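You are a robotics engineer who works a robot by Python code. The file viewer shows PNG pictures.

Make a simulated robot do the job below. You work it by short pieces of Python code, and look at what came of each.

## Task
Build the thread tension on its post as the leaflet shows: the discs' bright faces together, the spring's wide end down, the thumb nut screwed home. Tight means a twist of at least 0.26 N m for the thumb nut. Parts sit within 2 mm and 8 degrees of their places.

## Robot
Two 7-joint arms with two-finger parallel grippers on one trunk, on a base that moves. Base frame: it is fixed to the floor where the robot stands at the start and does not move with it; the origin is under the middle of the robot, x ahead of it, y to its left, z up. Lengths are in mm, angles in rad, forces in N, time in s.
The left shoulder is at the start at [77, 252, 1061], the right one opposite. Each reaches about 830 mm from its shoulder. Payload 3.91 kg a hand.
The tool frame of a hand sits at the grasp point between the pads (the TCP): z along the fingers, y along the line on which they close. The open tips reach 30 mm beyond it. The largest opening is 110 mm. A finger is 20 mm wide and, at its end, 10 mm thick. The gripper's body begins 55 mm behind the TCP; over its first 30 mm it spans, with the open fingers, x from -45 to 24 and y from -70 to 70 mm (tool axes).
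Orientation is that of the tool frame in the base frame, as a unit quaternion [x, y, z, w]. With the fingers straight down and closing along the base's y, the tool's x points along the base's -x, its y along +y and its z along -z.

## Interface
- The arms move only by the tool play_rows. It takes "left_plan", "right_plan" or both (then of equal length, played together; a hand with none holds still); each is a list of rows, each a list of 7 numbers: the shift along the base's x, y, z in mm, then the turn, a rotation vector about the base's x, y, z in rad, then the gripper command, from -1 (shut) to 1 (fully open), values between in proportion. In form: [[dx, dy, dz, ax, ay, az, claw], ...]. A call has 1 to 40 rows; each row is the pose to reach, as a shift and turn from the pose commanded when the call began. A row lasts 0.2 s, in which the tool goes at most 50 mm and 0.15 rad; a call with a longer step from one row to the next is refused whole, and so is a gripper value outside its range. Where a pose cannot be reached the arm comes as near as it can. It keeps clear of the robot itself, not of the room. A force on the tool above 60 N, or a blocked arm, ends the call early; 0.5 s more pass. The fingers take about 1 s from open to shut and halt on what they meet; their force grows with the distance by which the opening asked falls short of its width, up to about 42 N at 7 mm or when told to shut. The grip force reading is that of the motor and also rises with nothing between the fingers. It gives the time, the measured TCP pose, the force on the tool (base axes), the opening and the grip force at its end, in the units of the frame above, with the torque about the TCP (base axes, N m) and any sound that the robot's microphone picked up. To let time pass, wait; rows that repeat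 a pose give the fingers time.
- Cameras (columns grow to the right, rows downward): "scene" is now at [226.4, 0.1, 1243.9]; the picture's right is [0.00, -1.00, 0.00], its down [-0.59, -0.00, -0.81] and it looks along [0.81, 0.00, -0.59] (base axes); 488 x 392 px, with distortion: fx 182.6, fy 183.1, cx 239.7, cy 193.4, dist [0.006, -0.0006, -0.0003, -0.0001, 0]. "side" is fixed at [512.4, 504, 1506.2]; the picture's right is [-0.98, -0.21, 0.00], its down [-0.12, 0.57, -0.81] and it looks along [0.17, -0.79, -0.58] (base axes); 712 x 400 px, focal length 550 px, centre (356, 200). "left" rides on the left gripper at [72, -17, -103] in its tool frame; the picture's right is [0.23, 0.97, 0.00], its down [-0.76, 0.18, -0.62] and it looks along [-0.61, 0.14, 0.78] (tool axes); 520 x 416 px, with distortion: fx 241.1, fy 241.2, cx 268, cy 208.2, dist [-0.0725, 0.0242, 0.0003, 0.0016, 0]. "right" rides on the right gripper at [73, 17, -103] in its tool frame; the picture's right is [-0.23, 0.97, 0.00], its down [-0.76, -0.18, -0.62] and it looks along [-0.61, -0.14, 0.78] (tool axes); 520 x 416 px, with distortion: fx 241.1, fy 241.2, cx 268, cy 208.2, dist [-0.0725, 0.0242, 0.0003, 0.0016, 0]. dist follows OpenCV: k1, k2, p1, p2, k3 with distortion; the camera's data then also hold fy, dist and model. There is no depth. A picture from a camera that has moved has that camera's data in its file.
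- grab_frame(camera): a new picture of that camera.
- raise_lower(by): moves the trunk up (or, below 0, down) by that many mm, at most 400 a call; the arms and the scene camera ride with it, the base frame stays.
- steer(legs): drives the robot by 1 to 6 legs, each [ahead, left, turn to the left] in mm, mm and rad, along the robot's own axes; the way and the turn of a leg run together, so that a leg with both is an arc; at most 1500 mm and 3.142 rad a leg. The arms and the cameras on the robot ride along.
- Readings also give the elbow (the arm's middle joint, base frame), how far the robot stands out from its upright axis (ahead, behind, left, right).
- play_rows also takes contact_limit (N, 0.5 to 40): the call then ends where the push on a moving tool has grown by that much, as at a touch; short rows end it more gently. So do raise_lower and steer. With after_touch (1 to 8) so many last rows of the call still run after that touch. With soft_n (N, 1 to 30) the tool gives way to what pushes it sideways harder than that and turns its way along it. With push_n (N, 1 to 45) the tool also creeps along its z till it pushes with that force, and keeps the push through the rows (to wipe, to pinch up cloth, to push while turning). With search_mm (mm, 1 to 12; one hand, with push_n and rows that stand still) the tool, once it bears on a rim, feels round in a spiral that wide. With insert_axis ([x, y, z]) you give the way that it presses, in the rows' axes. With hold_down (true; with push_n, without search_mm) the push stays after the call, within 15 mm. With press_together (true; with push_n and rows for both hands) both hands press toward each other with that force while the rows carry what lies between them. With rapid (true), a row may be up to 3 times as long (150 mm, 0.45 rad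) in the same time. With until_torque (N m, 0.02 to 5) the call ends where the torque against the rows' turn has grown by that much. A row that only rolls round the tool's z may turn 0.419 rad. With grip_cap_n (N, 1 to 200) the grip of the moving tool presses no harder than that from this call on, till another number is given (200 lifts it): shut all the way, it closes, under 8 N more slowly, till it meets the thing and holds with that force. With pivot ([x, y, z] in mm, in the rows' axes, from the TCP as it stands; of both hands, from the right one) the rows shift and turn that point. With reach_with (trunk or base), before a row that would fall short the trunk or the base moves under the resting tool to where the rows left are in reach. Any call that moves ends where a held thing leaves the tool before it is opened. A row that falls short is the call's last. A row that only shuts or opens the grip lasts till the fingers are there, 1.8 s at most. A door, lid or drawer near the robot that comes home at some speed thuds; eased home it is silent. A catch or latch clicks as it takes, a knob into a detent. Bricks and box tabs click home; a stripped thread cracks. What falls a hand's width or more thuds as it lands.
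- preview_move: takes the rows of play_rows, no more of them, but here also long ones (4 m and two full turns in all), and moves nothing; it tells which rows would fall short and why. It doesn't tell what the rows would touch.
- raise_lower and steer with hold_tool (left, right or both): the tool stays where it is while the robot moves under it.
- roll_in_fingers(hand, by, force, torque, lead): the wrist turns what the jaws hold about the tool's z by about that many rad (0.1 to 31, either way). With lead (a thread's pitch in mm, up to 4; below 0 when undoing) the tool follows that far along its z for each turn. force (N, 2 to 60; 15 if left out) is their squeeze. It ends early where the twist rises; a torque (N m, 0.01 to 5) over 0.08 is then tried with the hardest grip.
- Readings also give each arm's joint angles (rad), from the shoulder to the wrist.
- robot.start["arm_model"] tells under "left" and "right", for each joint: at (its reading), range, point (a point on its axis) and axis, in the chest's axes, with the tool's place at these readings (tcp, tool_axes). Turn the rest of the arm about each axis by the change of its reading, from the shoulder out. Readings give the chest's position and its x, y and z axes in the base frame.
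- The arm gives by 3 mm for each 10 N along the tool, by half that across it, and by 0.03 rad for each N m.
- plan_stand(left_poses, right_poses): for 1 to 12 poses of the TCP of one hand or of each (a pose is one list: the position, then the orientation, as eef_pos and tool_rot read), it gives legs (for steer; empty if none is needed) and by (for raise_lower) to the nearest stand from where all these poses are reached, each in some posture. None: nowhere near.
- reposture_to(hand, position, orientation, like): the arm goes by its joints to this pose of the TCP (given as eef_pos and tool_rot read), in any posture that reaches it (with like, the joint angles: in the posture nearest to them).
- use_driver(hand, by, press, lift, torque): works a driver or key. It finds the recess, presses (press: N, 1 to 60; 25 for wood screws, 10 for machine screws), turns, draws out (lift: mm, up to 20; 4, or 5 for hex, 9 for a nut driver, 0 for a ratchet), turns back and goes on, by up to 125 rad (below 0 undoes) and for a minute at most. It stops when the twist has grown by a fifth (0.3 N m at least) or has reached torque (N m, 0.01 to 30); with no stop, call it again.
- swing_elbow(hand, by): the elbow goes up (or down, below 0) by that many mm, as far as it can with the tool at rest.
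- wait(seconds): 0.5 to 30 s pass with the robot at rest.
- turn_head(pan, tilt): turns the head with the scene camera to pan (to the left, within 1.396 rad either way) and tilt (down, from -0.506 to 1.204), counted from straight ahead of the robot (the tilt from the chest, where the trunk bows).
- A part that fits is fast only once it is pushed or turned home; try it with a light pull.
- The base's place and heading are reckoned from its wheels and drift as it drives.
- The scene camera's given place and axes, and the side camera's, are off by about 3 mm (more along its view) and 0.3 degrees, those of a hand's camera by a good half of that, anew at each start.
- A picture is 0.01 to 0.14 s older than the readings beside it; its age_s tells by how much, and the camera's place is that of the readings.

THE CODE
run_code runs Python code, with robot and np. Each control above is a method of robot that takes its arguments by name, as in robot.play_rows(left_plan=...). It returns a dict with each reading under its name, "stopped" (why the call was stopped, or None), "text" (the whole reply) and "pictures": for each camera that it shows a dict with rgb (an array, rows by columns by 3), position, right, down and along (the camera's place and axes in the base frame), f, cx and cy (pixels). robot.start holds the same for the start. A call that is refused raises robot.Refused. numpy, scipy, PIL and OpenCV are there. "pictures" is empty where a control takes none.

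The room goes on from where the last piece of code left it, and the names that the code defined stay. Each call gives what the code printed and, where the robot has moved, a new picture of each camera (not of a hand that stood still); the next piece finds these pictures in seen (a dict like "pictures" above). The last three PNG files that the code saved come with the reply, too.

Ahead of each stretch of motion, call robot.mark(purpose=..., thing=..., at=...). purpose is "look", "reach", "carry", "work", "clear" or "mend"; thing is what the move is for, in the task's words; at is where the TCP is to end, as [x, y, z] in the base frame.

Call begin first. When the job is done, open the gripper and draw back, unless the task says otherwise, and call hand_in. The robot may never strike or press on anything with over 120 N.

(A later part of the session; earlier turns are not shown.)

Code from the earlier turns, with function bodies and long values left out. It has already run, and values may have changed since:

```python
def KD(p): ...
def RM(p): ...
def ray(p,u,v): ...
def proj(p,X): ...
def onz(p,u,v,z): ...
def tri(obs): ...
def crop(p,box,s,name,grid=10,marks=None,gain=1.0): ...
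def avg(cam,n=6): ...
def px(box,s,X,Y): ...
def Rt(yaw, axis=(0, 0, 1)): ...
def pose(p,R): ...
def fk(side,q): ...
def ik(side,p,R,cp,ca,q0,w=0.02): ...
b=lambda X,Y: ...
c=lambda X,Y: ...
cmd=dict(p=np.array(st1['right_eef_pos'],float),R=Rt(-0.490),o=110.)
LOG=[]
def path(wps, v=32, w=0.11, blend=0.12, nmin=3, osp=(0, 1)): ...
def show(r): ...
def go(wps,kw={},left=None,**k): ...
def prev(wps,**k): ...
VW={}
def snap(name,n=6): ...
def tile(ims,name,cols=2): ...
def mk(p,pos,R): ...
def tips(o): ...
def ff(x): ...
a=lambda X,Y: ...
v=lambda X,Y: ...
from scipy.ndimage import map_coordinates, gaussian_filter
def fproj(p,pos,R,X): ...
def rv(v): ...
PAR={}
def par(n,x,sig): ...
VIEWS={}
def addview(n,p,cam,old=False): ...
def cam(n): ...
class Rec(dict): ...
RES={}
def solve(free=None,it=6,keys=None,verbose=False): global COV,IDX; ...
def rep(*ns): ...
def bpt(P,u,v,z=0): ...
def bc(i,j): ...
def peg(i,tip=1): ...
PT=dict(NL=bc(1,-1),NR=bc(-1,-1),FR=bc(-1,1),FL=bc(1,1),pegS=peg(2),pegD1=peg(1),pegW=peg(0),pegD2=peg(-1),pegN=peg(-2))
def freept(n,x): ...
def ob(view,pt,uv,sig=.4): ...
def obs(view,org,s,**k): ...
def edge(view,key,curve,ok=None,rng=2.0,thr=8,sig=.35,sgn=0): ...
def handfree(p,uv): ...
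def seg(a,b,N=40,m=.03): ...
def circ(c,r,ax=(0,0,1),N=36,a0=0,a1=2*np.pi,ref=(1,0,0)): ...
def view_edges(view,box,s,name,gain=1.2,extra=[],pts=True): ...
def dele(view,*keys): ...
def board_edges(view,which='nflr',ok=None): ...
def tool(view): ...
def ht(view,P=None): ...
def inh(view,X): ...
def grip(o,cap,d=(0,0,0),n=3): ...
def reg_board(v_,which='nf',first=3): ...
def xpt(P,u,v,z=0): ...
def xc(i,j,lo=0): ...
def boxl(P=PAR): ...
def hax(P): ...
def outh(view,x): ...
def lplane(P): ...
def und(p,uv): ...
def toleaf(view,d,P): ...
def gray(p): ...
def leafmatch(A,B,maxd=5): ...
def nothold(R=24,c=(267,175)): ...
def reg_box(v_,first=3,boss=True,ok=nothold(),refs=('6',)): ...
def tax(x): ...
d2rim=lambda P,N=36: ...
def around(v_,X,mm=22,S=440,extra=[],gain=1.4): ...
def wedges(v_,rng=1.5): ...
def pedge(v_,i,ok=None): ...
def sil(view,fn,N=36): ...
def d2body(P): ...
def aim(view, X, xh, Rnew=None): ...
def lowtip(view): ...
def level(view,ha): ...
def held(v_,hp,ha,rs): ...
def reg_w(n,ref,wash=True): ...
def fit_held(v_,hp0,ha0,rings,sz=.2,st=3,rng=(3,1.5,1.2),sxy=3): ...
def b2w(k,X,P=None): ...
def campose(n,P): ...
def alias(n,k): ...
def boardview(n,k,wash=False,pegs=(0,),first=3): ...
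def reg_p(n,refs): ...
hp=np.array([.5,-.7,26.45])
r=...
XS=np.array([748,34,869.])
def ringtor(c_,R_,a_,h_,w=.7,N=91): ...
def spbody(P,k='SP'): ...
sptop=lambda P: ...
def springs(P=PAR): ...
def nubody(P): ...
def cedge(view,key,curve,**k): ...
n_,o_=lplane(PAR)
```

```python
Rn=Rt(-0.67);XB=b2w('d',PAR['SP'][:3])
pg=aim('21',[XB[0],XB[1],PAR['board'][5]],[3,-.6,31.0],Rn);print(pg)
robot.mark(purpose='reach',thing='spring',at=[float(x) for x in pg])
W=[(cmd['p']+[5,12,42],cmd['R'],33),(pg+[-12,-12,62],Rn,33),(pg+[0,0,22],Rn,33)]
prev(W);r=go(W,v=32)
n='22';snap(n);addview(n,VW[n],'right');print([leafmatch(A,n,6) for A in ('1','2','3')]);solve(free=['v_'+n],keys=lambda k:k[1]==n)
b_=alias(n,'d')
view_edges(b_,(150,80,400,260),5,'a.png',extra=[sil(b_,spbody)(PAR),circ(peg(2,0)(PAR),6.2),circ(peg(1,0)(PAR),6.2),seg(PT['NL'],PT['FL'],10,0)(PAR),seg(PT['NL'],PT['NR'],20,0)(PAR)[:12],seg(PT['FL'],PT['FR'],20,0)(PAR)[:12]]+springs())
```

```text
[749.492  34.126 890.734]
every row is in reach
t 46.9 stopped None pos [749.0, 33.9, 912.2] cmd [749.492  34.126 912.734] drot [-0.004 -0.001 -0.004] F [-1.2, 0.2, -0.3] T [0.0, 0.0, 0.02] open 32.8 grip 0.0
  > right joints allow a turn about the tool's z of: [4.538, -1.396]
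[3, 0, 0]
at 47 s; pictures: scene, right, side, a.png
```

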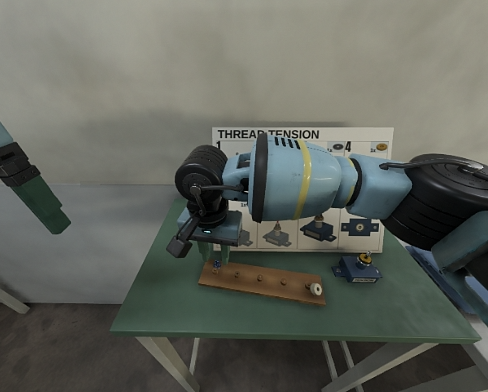

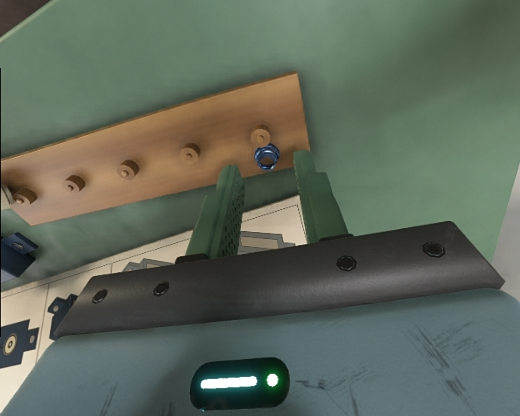

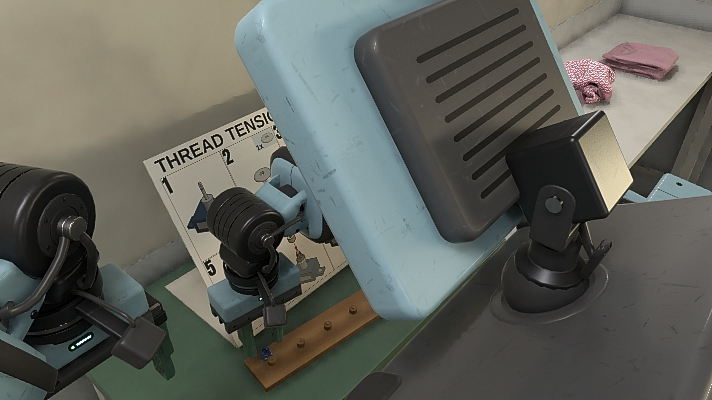

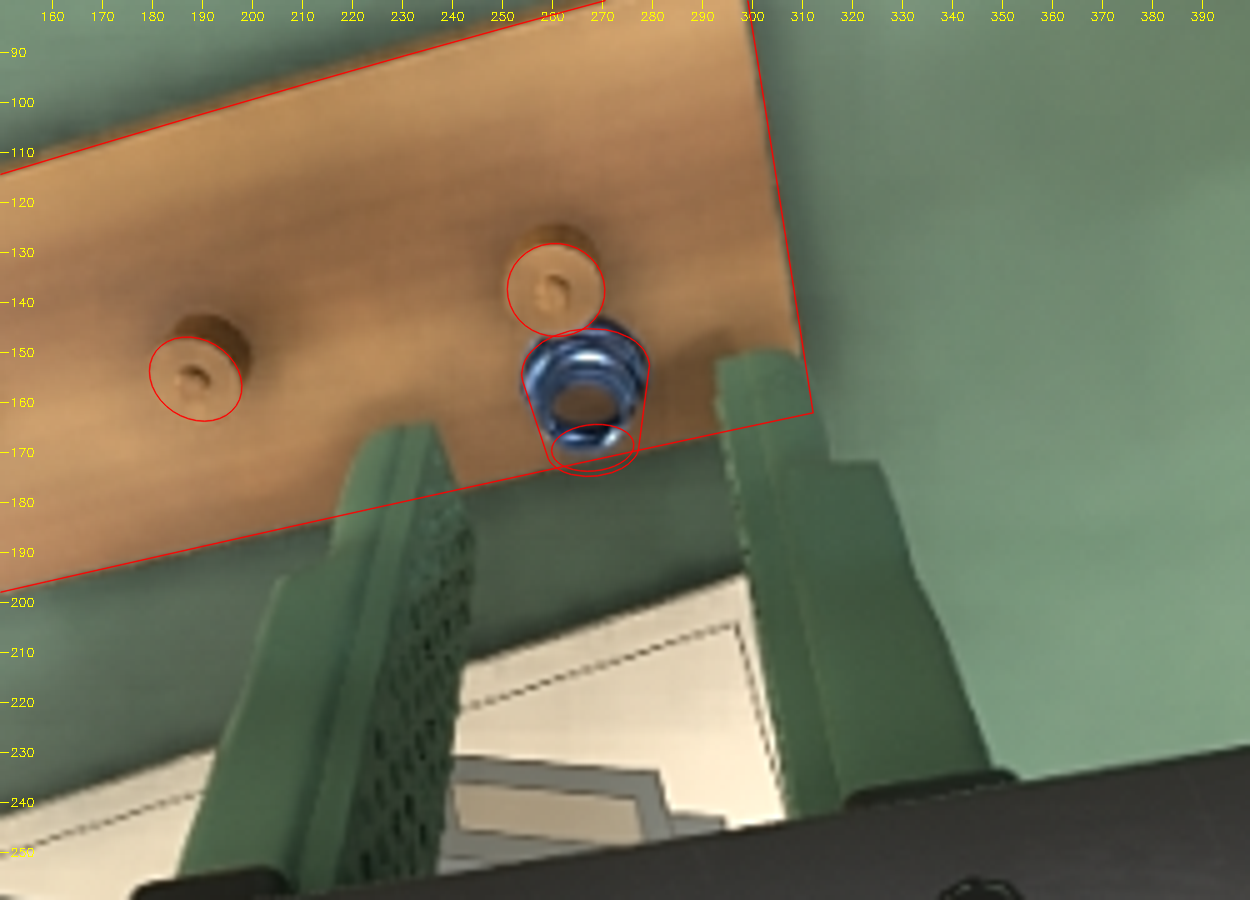

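```python
def boardview2(n,k,pegs,which='nfl',first=2.5):
    b_=alias(n,k)
    for it in range(3):
        for kk,(a1,b1,N) in dict(n=('NL','NR',60),f=('FL','FR',60),l=('NL','FL',20),r=('NR','FR',20)).items():
            if kk in which: edge(b_,'b'+kk,seg(PT[a1],PT[b1],N),rng=first if it==0 else 1.2)
        for i in pegs: pedge(b_,i)
        solve(free=['v_'+n],keys=lambda q:q[1].split('@')[0]==n,it=4)
    return b_
boardview2('22','d',(0,1,2),first=1.5)
S22=avg('side');C22=avg('scene');L22=avg('left')
addview('S22',S22,'side',1);addview('C22',C22,'scene');addview('L22',L22,'left')
for v_ in ('S22','C22','L22'): alias(v_,'d')
boardview2('L22','d',(1,2),first=2.5);boardview2('C22','d',(),'nflr',first=1.0)
solve(verbose=True,it=3);rep('bs_d','m_right','board')
par('SQ',[748.5,34,859.5,0,0],[10,10,.4,15,15])
sq=lambda P:spbody(P,'SQ')
for it in range(4):
    for v_ in ('22','L22','S22','C22'): cedge(v_+'@d','sq',sil(v_+'@d',sq),rng=1.5,sig=.4 if v_=='22' else .8)
    solve(free=['SQ','SP','SPs'],keys=lambda k:k[2] in('sq','sp','sptop'),it=3)
rep('SQ','SPs')
XS=PAR['SQ'][:3]+[0,0,7]
tile([around(v_+'@d',XS,17,600,extra=[circ(PAR['SQ'][:3]+tax(PAR['SQ'][3:])*(PAR['SPs'][2]-.7),5.4,tax(PAR['SQ'][3:]))]) for v_ in ('22','L22','S22','C22')],'a.png',2)
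print(inh('22',b2w('d',PAR['SQ'][:3])),lowtip('22'))
```

```text
cost 1040.500445515518
bs_d [-1.09  1.13 -0.27] +- [0.11 0.14 0.1 ]
m_right [ 0.48 -1.04 -0.11  0.23  0.21 -0.16] +- [0.38 0.65 0.74 0.09 0.12 0.11]
board [675.79 -37.2   91.66 260.5   59.76 859.56] +- [0.37 0.35 0.11 0.32 0.08 0.97]
SQ [749.67  32.75 859.75  -2.12   4.12] +- [0.16 0.19 0.32 1.81 2.18]
SPs [ 8.75  6.12 13.74  4.2 ] +- [0.04 0.08 0.2  1.  ]
[-0.539 -1.167 52.417] [25.068 24.898 25.096 24.926]
at 47 s; pictures: a.png
```

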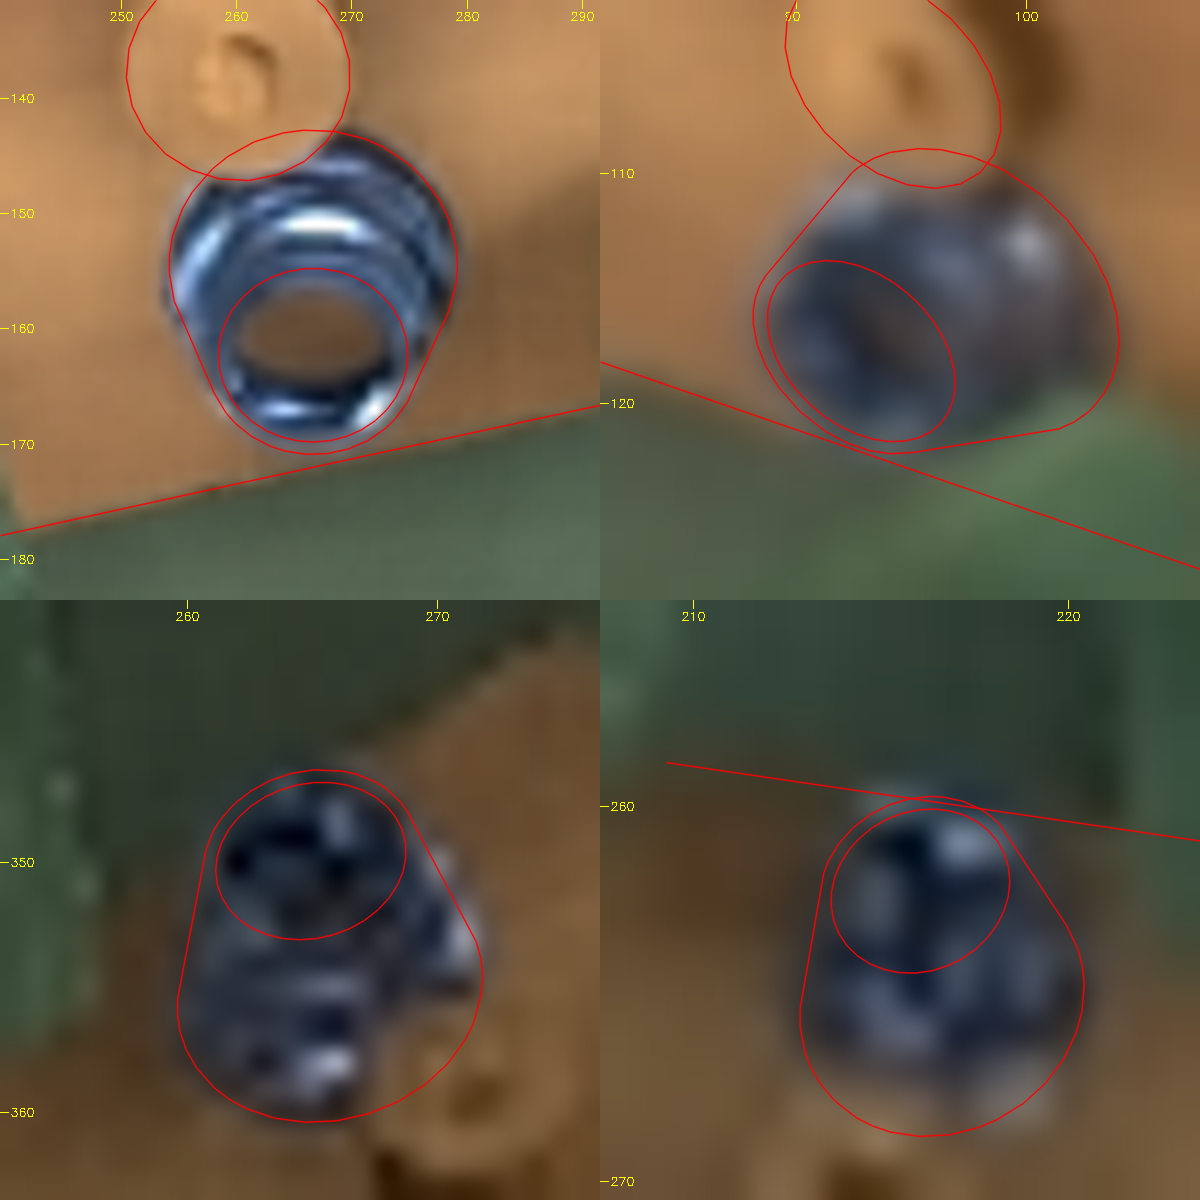

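```python
XB=b2w('d',[749.55,32.95,PAR['board'][5]])
tgt=aim('22',XB,[-.4,-.8,31.3]);print(tgt-cmd['p'])
r=go([(tgt,cmd['R'],28)],v=4,kw=dict(contact_limit=5))
n='23';snap(n);addview(n,VW[n],'right');boardview2(n,'d',(0,1,2),first=2.5);solve(verbose=True,it=3)
print(inh(n,XB),lowtip(n))
view_edges('23@d',(220,120,320,210),9,'a.png',extra=[sil('23@d',sq)(PAR)])
```

```text
[ -0.316  -0.227 -21.3  ]
t 48.7 stopped None pos [748.9, 33.5, 890.9] cmd [749.176  33.899 891.434] drot [-0.004  0.001  0.002] F [0.4, -0.4, -0.4] T [-0.01, 0.02, 0.0] open 29.9 grip 0.1
  > right joints allow a turn about the tool's z of: [4.538, -1.396]
cost 1102.6584182192018
[-0.141 -0.836 30.28 ] [3.323 3.144 3.34  3.161]
at 49 s; pictures: scene, right, side, a.png
```

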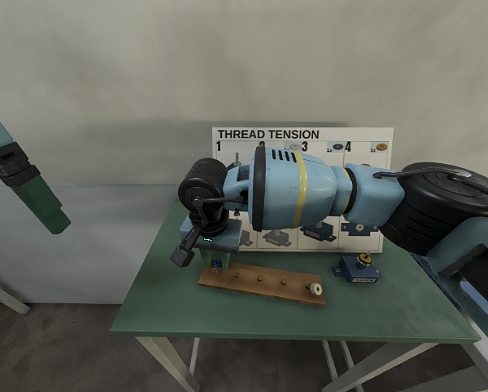

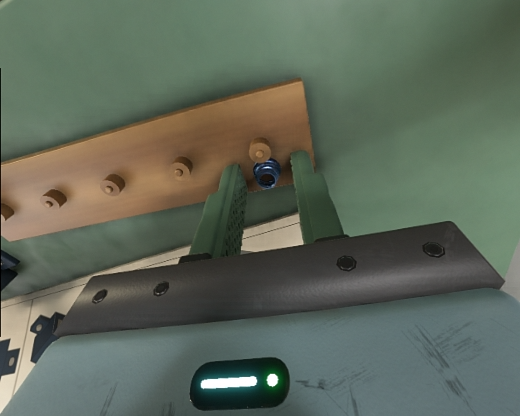

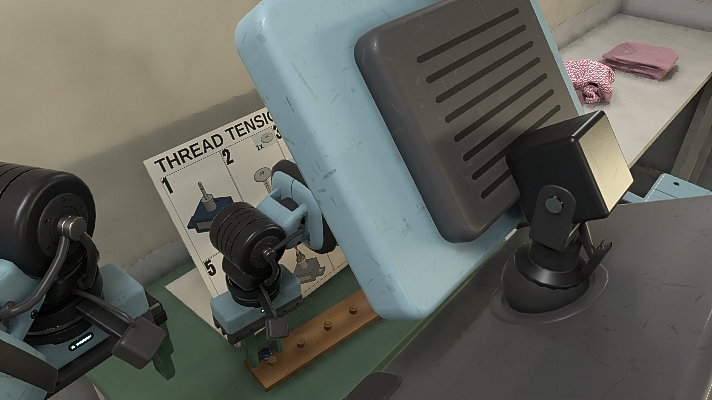

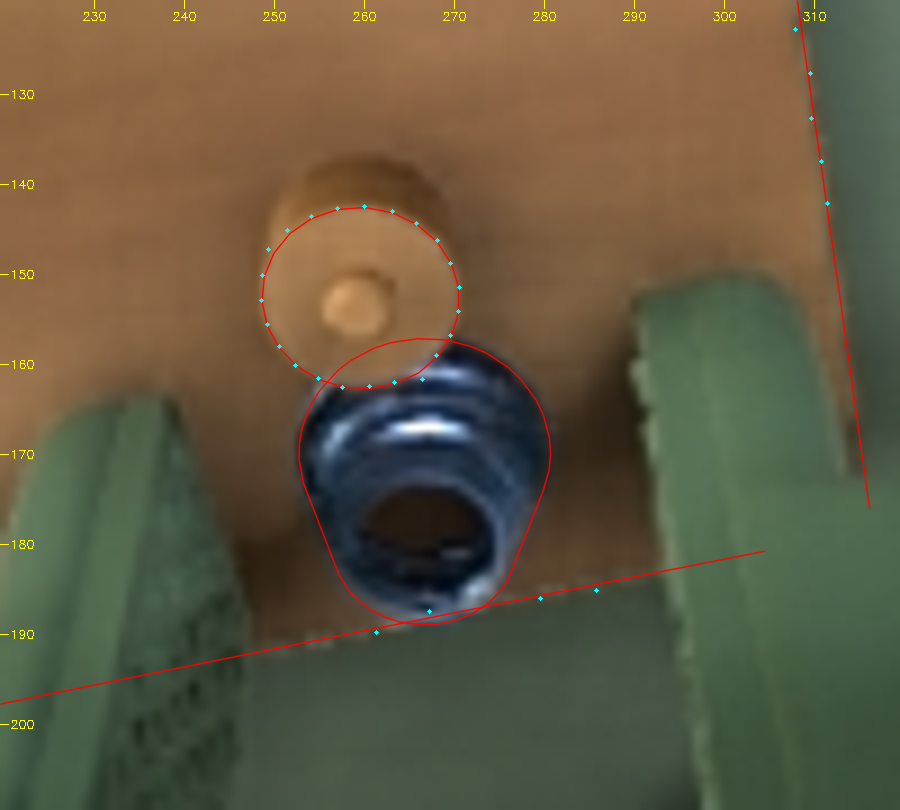

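```python
r=grip(0,9,n=1)
n='24';snap(n);addview(n,VW[n],'right');boardview2(n,'d',(0,1,2),first=2.5);solve(verbose=True,it=3)
XB=b2w('d',[749.55,32.95,PAR['board'][5]]);print(inh(n,XB),lowtip(n));rep('board','post','m_right')
view_edges('24@d',(220,120,320,210),9,'a.png',extra=[sil('24@d',sq)(PAR)])
```

```text
t 50.1 stopped None pos [749.0, 33.5, 890.8] cmd [749.176  33.899 891.434] drot [-0.004  0.001  0.002] F [0.4, -0.2, 0.5] T [0.0, 0.0, -0.03] open 17.1 grip 10.5
  > right joints allow a turn about the tool's z of: [4.538, -1.396]
cost 1142.7241634676834
[-0.041 -0.926 30.751] [3.232 3.054 3.239 3.061]
board [675.75 -37.38  91.66 260.54  59.76 858.99] +- [0.29 0.29 0.11 0.3  0.08 0.57]
post [ 588.48 -242.01  895.73   10.57  927.94    2.5 ] +- [0.37 0.4  0.74 0.05 0.67 1.  ]
m_right [ 0.7  -1.29  0.38  0.2   0.13 -0.2 ] +- [0.3  0.43 0.49 0.09 0.11 0.1 ]
at 50 s; pictures: scene, right, side, a.png
```

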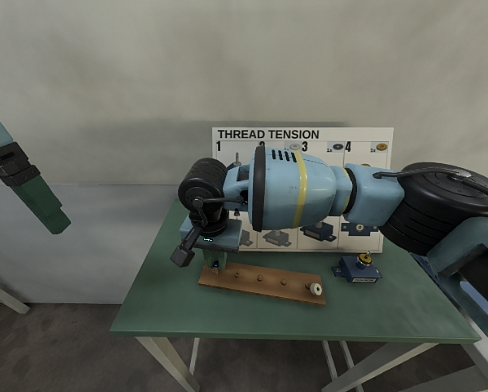

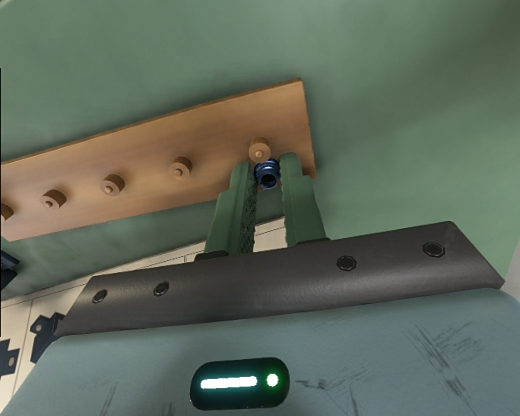

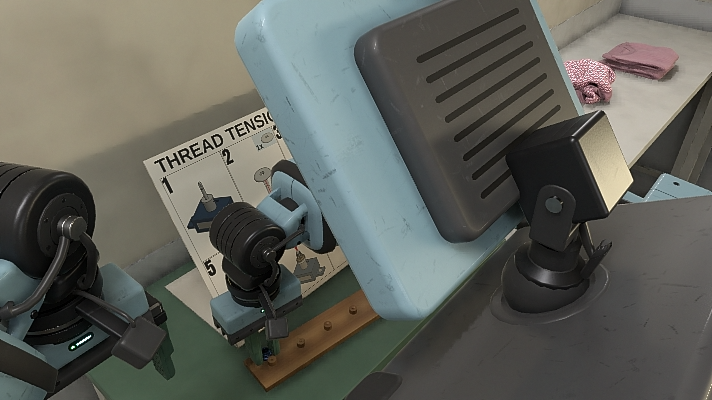

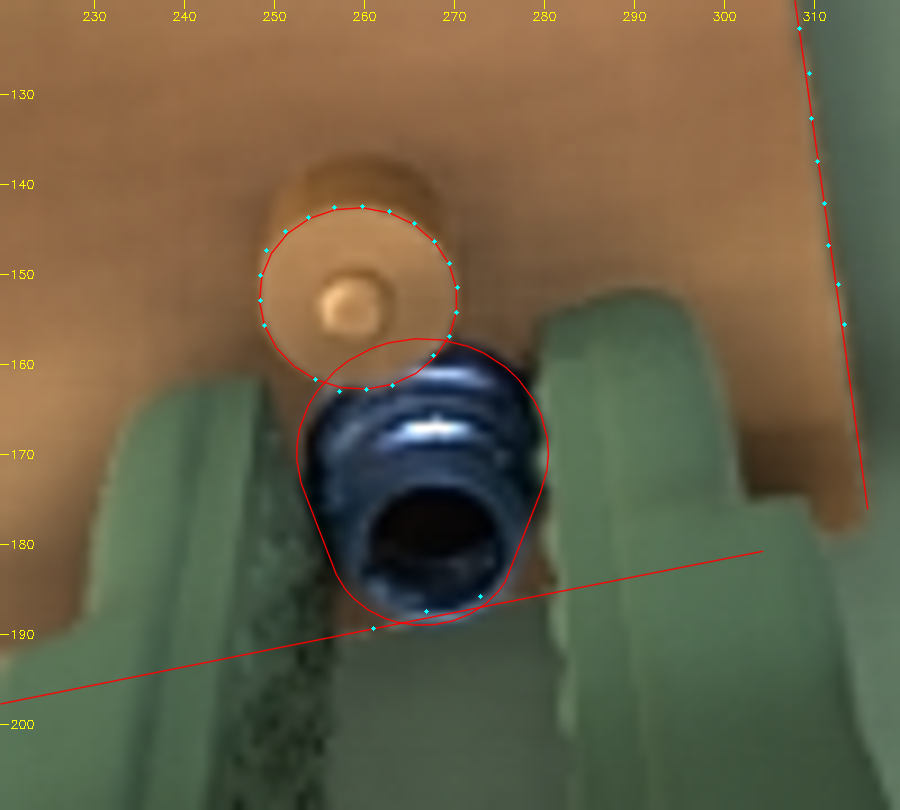

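```python
hp=np.array([-.2,-.35,30.7]);ha=ht('24')[1][2]
Rn=Rt(-2.05);tgt=aim('24',PT['tip'](PAR)+[0,0,7],hp,Rn);print(tgt)
robot.mark(purpose='carry',thing='spring',at=[float(x) for x in tgt-[0,0,29]])
W=[(cmd['p']+[0,-3,52],cmd['R'],0),(tgt+[10,18,28],Rn,0),(tgt,Rn,0)]
prev(W);r=go(W,v=32,blend=.09)
reg_p('25',('19','7'))
print(outh('25',hp)-PT['tip'](PAR),ht('25')[1]@ha,ht('25')[0]-cmd['p'])
view_edges('25',(220,110,320,210),9,'a.png',extra=held('25',hp,ha,[(8.7,.7),(5.4,13)])+[circ(PT['tip'](PAR),1.8),circ(PT['boss'](PAR)+[0,0,9.4],10.3)])
```

```text
[ 588.154 -242.103  967.334]
every row is in reach
t 54.5 stopped None pos [588.2, -241.9, 966.4] cmd [ 588.154 -242.103  967.334] drot [0.001 0.005 0.004] F [-0.4, 0.4, -0.6] T [0.0, 0.03, -0.02] open 17.1 grip 10.8
  > right joints allow a turn about the tool's z of: [3.491, -2.443]
cost 1163.5929273654835
[ 0.158 -0.725  7.664] [-0.002 -0.     1.   ] [ 0.953 -0.682 -1.034]
at 54 s; pictures: scene, right, side, a.png
```

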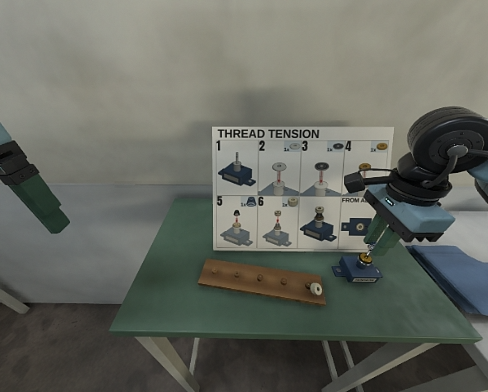

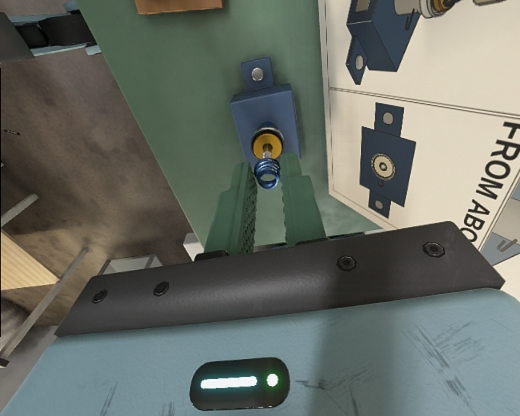

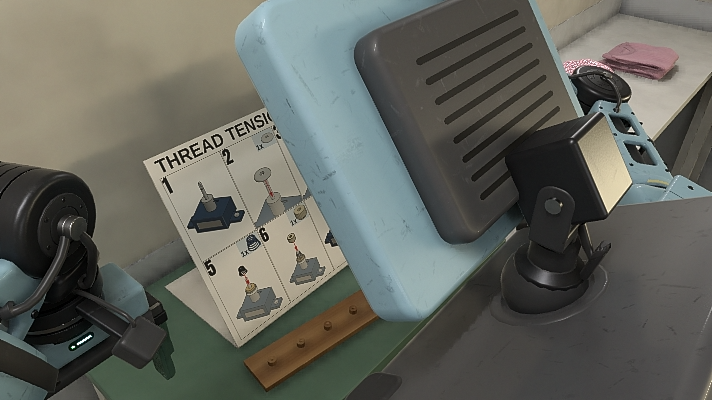

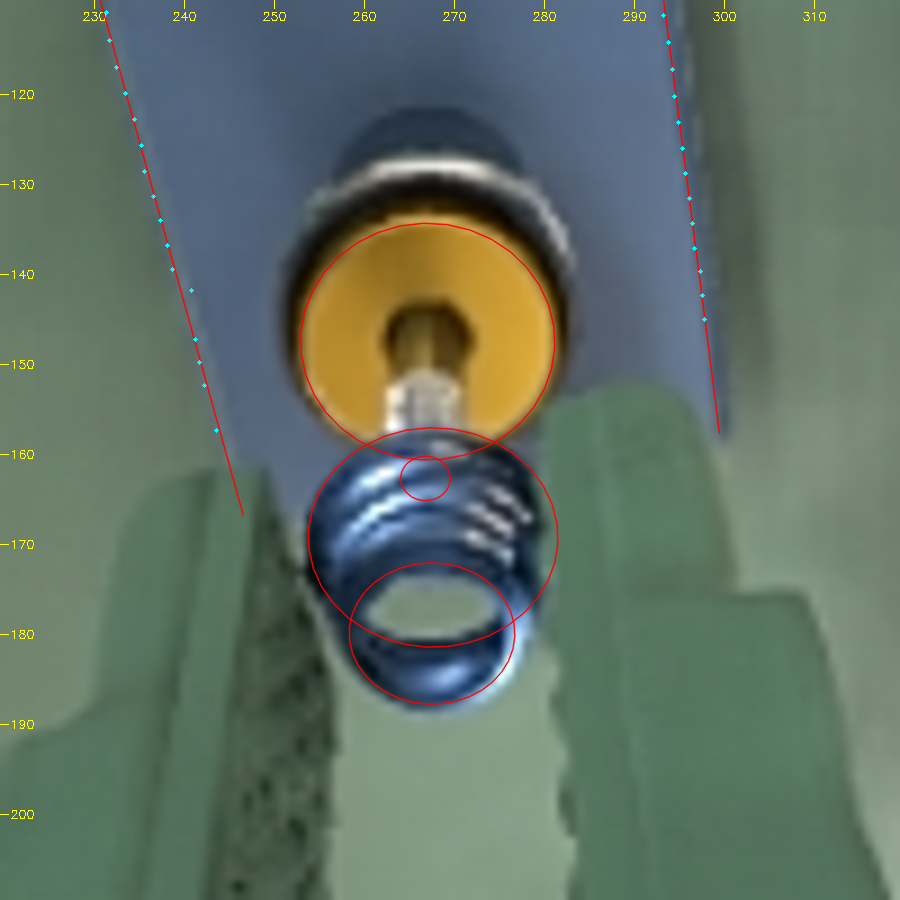

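```python
hp=np.array([-.4,-.35,30.7])
t1=aim('25',PT['tip'](PAR)+[0,0,3],hp);t2=aim('25',PT['boss'](PAR)+[0,0,10.2],hp)
r=go([(t1,cmd['R'],0),(t2,cmd['R'],0)],v=4,kw=dict(contact_limit=5))
reg_p('26',('21',))
print(outh('26',hp)-PT['boss'](PAR),ht('26')[0]-cmd['p'])
view_edges('26',(220,110,320,210),9,'a.png',extra=held('26',hp,ha,[(5.4,13)])+[circ(PT['tip'](PAR),1.8)])
```

```text
t 56.7 stopped None pos [589.0, -240.8, 938.3] cmd [ 588.087 -241.2    937.655] drot [0.001 0.003 0.004] F [-0.1, -0.3, -0.1] T [0.0, 0.0, 0.03] open 17.1 grip 10.3
  > right joints allow a turn about the tool's z of: [3.491, -2.443]
cost 1173.7770557745587
[ 0.045  0.261 11.002] [ 1.027 -0.424 -0.22 ]
at 57 s; pictures: scene, right, side, a.png
```

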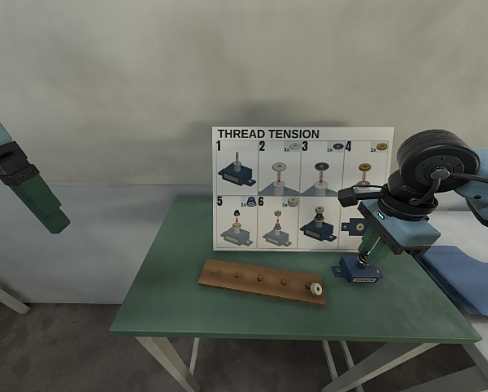

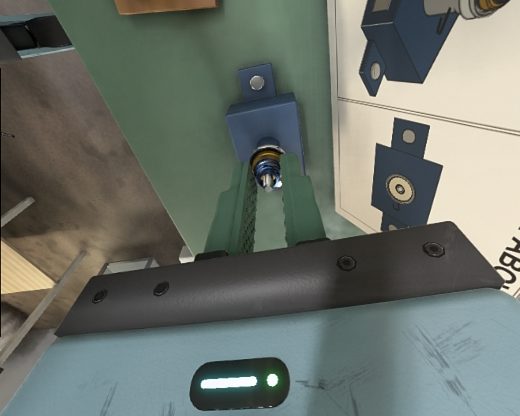

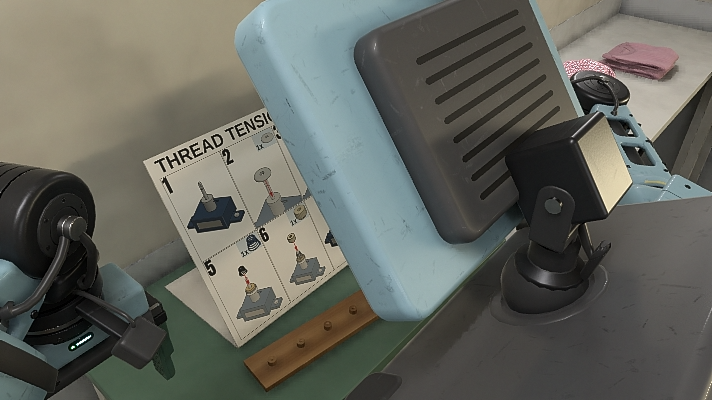

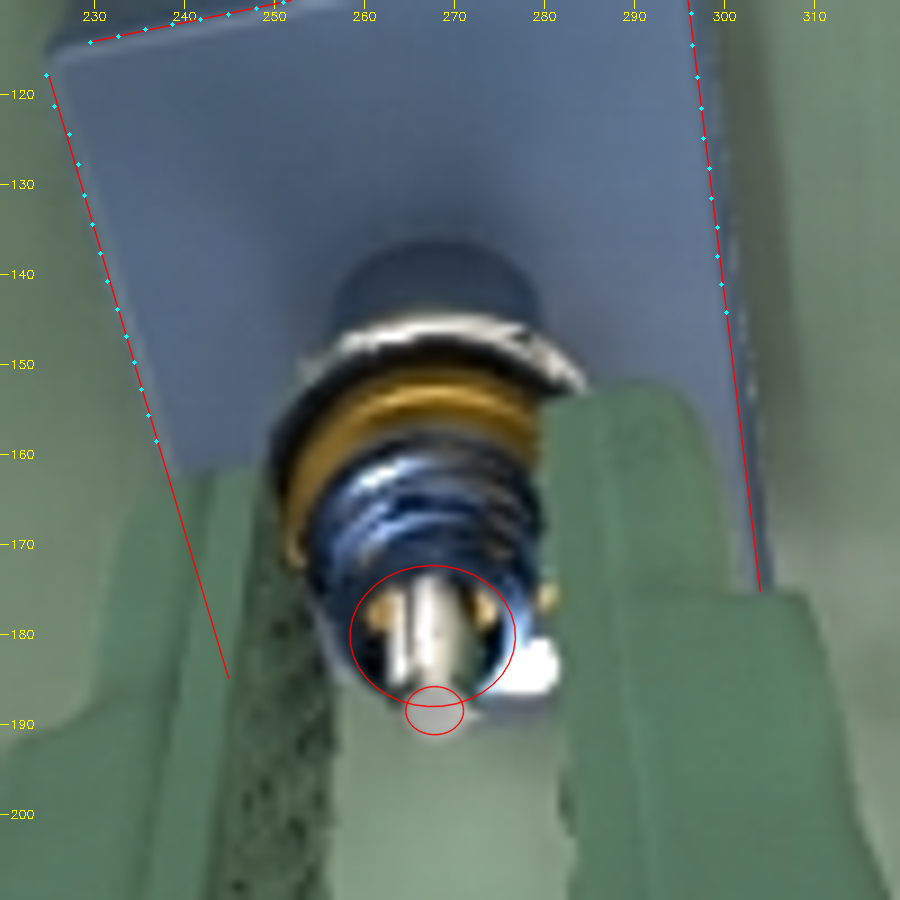

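```python
robot.mark(purpose='clear',thing='spring',at=[float(x) for x in cmd['p']])
r=grip(34,10,n=1)
reg_p('27',('26',))
sp0=PT['boss'](PAR)+[0,0,9.4]
i1=view_edges('27',(230,125,305,200),8,None,extra=[circ(sp0+[0,0,13],5.4),circ(sp0+[0,0,.7],8.7),circ(PT['tip'](PAR),1.8)])
C27=avg('scene');addview('C27',C27,'scene');boardview2('C27','d',(),'nflr',first=1.0)
i2=around('C27@d',PAR['NU'][:3]-[-2,0,5],20,600,gain=1.1,extra=[sil('C27@d',nubody)(PAR),circ(PAR['NU'][:3],3.2,tax(PAR['NU'][3:]))])
tile([i1,i2],'a.png');rep('NU','NUs')
XN=b2w('d',PAR['NU'][:3]);an=tax(PAR['NU'][3:])
cp_=np.array(r['chest position']);ca_=np.array(r['chest axes']).T;q0=np.array(r['right_joint angles']);print(q0)
for yaw in (-2.85,-2.5,-2.2):
    Rn=Rt(yaw,an);pg=aim('27',XN,[0,-.5,21.5],Rn);print(yaw,pg,ik('right',pg,Rn,cp_,ca_,q0),ik('right',pg+an*25,Rn,cp_,ca_,q0))
    prev([(cmd['p']+[2,8,36],cmd['R'],34),(pg+an*40+[5,-5,20],Rn,34),(pg+an*18,Rn,34),(pg,Rn,34)],v=28)
```

```text
t 57.3 stopped None pos [588.9, -240.8, 938.2] cmd [ 588.087 -241.2    937.655] drot [ 0.001  0.003 -0.005] F [0.2, 1.0, 0.3] T [0.01, 0.03, 0.01] open 34.1 grip 0.0
  > right joints allow a turn about the tool's z of: [3.491, -2.443]
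cost 1182.406168119596
NU [ 597.7  -122.29  874.97  -60.8   -18.01] +- 
NUs [10.43 10.42  3.21] +- 
[ 2.34   0.993 -1.602  2.032 -1.408  1.648 -0.532]
-2.85 [ 583.068 -124.186  892.04 ] (array([ 1.909,  1.127, -1.368,  2.513, -1.94 ,  1.131,  0.636]), np.float64(0.0710087220780829), np.float64(4.440892098500626e-16)) (array([ 1.998,  1.175, -1.366,  2.513, -1.776,  1.136,  0.569]), np.float64(0.12237789058791536), np.float64(4.440892098500626e-16))
right hand would fall short: row 12, 13, 14, 15, 16, 17 (row 12: joint 4 at its end (1 is at the shoulder); short by 6.0 mm and 0.052 rad; the last pose is in reach with the trunk moved by 50.0 mm; with reach_with the robot looks for a place from which the rows are in reach)
-2.5 [ 583.087 -124.351  892.019] (array([ 1.911,  1.128, -1.37 ,  2.513, -1.94 ,  1.13 ,  0.286]), np.float64(0.07059044709561589), np.float64(4.440892098500626e-16)) (array([ 1.999,  1.175, -1.367,  2.513, -1.777,  1.136,  0.219]), np.float64(0.12195728134629615), np.float64(4.440892098500626e-16))
right hand would fall short: row 10, 11, 12, 13, 14 (row 10: joint 4 at its end (1 is at the shoulder); short by 13.0 mm and 0.07 rad; the last pose is in reach with the trunk moved by 50.0 mm; with reach_with the robot looks for a place from which the rows are in reach)
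-2.2 [ 583.14  -124.484  892.029] (array([ 1.912,  1.128, -1.372,  2.513, -1.941,  1.13 , -0.014]), np.float64(0.07012899568464298), np.float64(4.440892098500626e-16)) (array([ 1.998,  1.175, -1.367,  2.513, -1.777,  1.136, -0.081]), np.float64(0.12149349426988879), np.float64(4.440892098500626e-16))
right hand would fall short: row 9, 10, 11, 12, 13 (row 9: joint 4 at its end (1 is at the shoulder); short by 13.0 mm and 0.07 rad; the last pose is in reach with the trunk moved by 50.0 mm; with reach_with the robot looks for a place from which the rows are in reach)
at 57 s; pictures: scene, right, side, a.png
```

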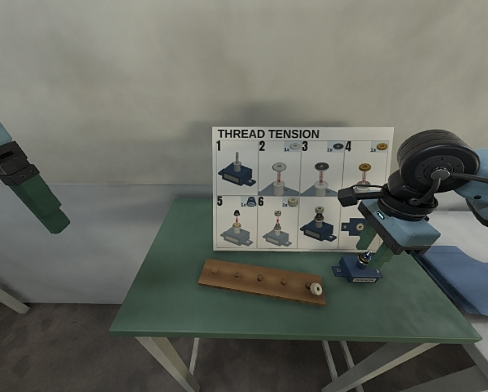

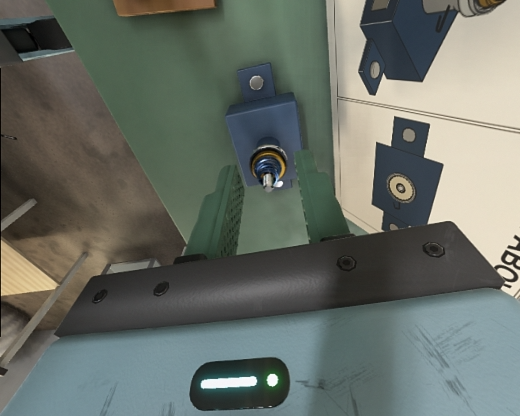

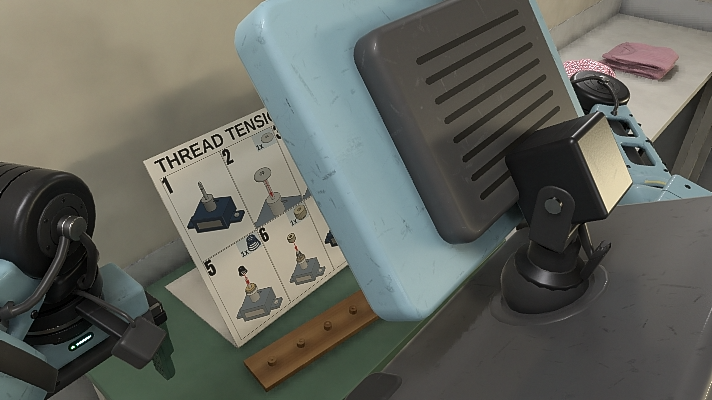

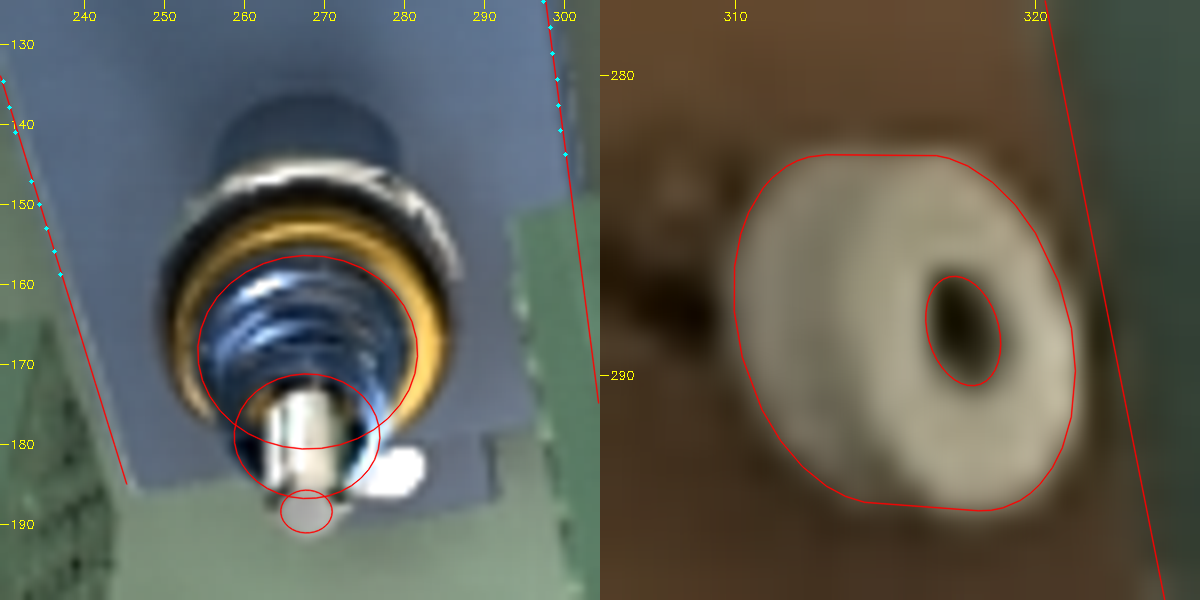

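```python
robot.mark(purpose='clear',thing='spring',at=[float(x) for x in cmd['p']+[0,0,100]])
r=robot.raise_lower(by=100);cmd['p']=cmd['p']+[0,0,100];show(r);LOG.append((dict(cmd),r));print(r['chest position'],r['chest axes'],r['right_joint angles'])
cp_=np.array(r['chest position']);ca_=np.array(r['chest axes']).T;q0=np.array(r['right_joint angles'])
reg_p('28',('25','6'));print(ht('28')[0]-cmd['p'],tool('28')[0]-cmd['p'])
Rn=Rt(-2.85,an);pg=aim('28',XN,[0,-.5,21.5],Rn);print(pg,ik('right',pg,Rn,cp_,ca_,q0),ik('right',pg+an*25,Rn,cp_,ca_,q0))
prev([(pg+an*30+[5,-5,15],Rn,34),(pg+an*16,Rn,34),(pg,Rn,34)],v=28)
```

```text
t 59.1 stopped None pos [588.4, -241.8, 1036.3] cmd [ 588.087 -241.2   1037.655] drot [0.001 0.003 0.002] F [0.3, -0.3, 0.8] T [0.01, 0.01, -0.01] open 34.1 grip 0.1
[342.5, 190.3, 1169.4] [[0.8039, -0.428, -0.413], [0.47, 0.8827, 0.0], [0.3646, -0.1941, 0.9107]] [1.791, 0.908, -1.105, 1.955, -1.574, 1.901, -0.565]
cost 1252.0824304492198
[ 1.478 -1.716 -1.973] [ 0.605 -1.752 -1.143]
[ 582.686 -122.909  893.829] (array([ 1.141,  1.034, -1.075,  2.413, -2.341,  1.124,  0.515]), np.float64(0.0006454309002387893), np.float64(0.09978892827332819)) (array([ 1.176,  1.097, -1.061,  2.474, -2.283,  1.129,  0.53 ]), np.float64(0.0008009512224256273), np.float64(0.03926303639196149))
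every row is in reach
at 59 s; pictures: scene, right, left, side
```

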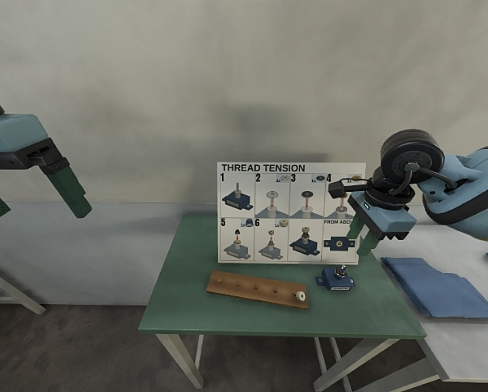

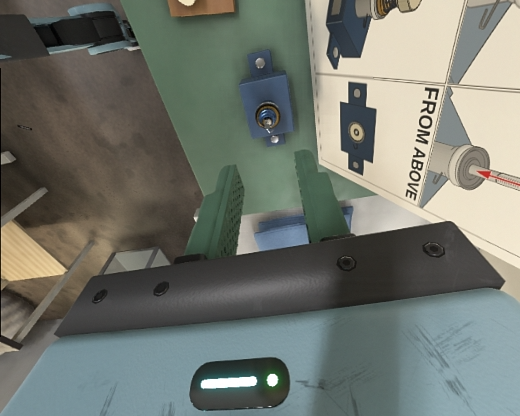

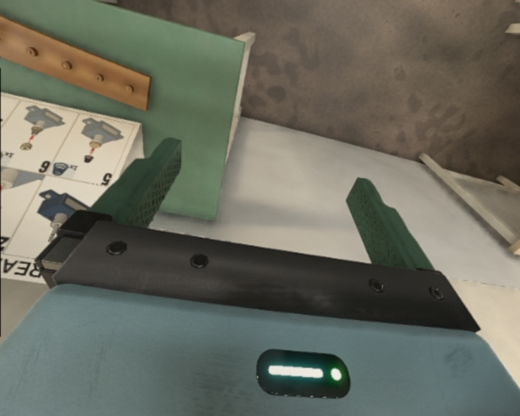

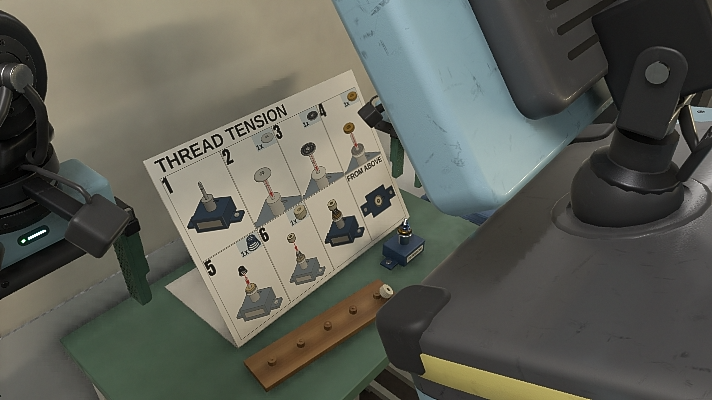

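```python
q=ik('right',pg,Rn,cp_,ca_,q0)[0];pts=np.array([cp_+ca_@x for x in fk('right',q)[2]]);print(pts)
assert pts[:,2].min()>960
cmd['p']=cmd['p']+[.3,-.8,-1.0];pg=aim('28',XN,[0,-.5,21.5],Rn)
robot.mark(purpose='reach',thing='thumb nut',at=[float(x) for x in pg])
r=go([(pg+an*30+[5,-5,15],Rn,34),(pg+an*17,Rn,34)],v=28)
print(r['right_elbow'],r['right_joint angles'])
n='29';snap(n);addview(n,VW[n],'right');b_=alias(n,'d')
view_edges(b_,(150,0,400,260),5,'a.png',extra=[sil(b_,nubody)(PAR),circ(peg(-2,0)(PAR),6.2),circ(peg(-1,0)(PAR),6.2),seg(PT['NR'],PT['FR'],10,0)(PAR),seg(PT['NL'],PT['NR'],20,0)(PAR)[9:],seg(PT['FL'],PT['FR'],20,0)(PAR)[9:]])
```

```text
[[ 273.038   21.089 1161.14 ]
 [ 240.138  -40.7   1161.14 ]
 [ 229.337 -132.215 1122.59 ]
 [ 233.191 -345.74  1024.889]
 [ 323.82  -297.24  1022.779]
 [ 474.926 -155.054 1046.95 ]
 [ 506.106 -145.752 1002.695]]
t 62.3 stopped None pos [574.1, -127.2, 909.0] cmd [ 573.329 -126.569  906.524] drot [0.003 0.002 0.003] F [0.4, -0.5, -0.4] T [0.02, 0.01, 0.0] open 34.1 grip 0.0
  > right joints allow a turn about the tool's z of: [3.491, -4.189]
[230.6, -357.8, 1053.1] [1.258, 1.098, -1.166, 2.452, -2.295, 1.091, 0.559]
at 62 s; pictures: scene, right, side, a.png
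```

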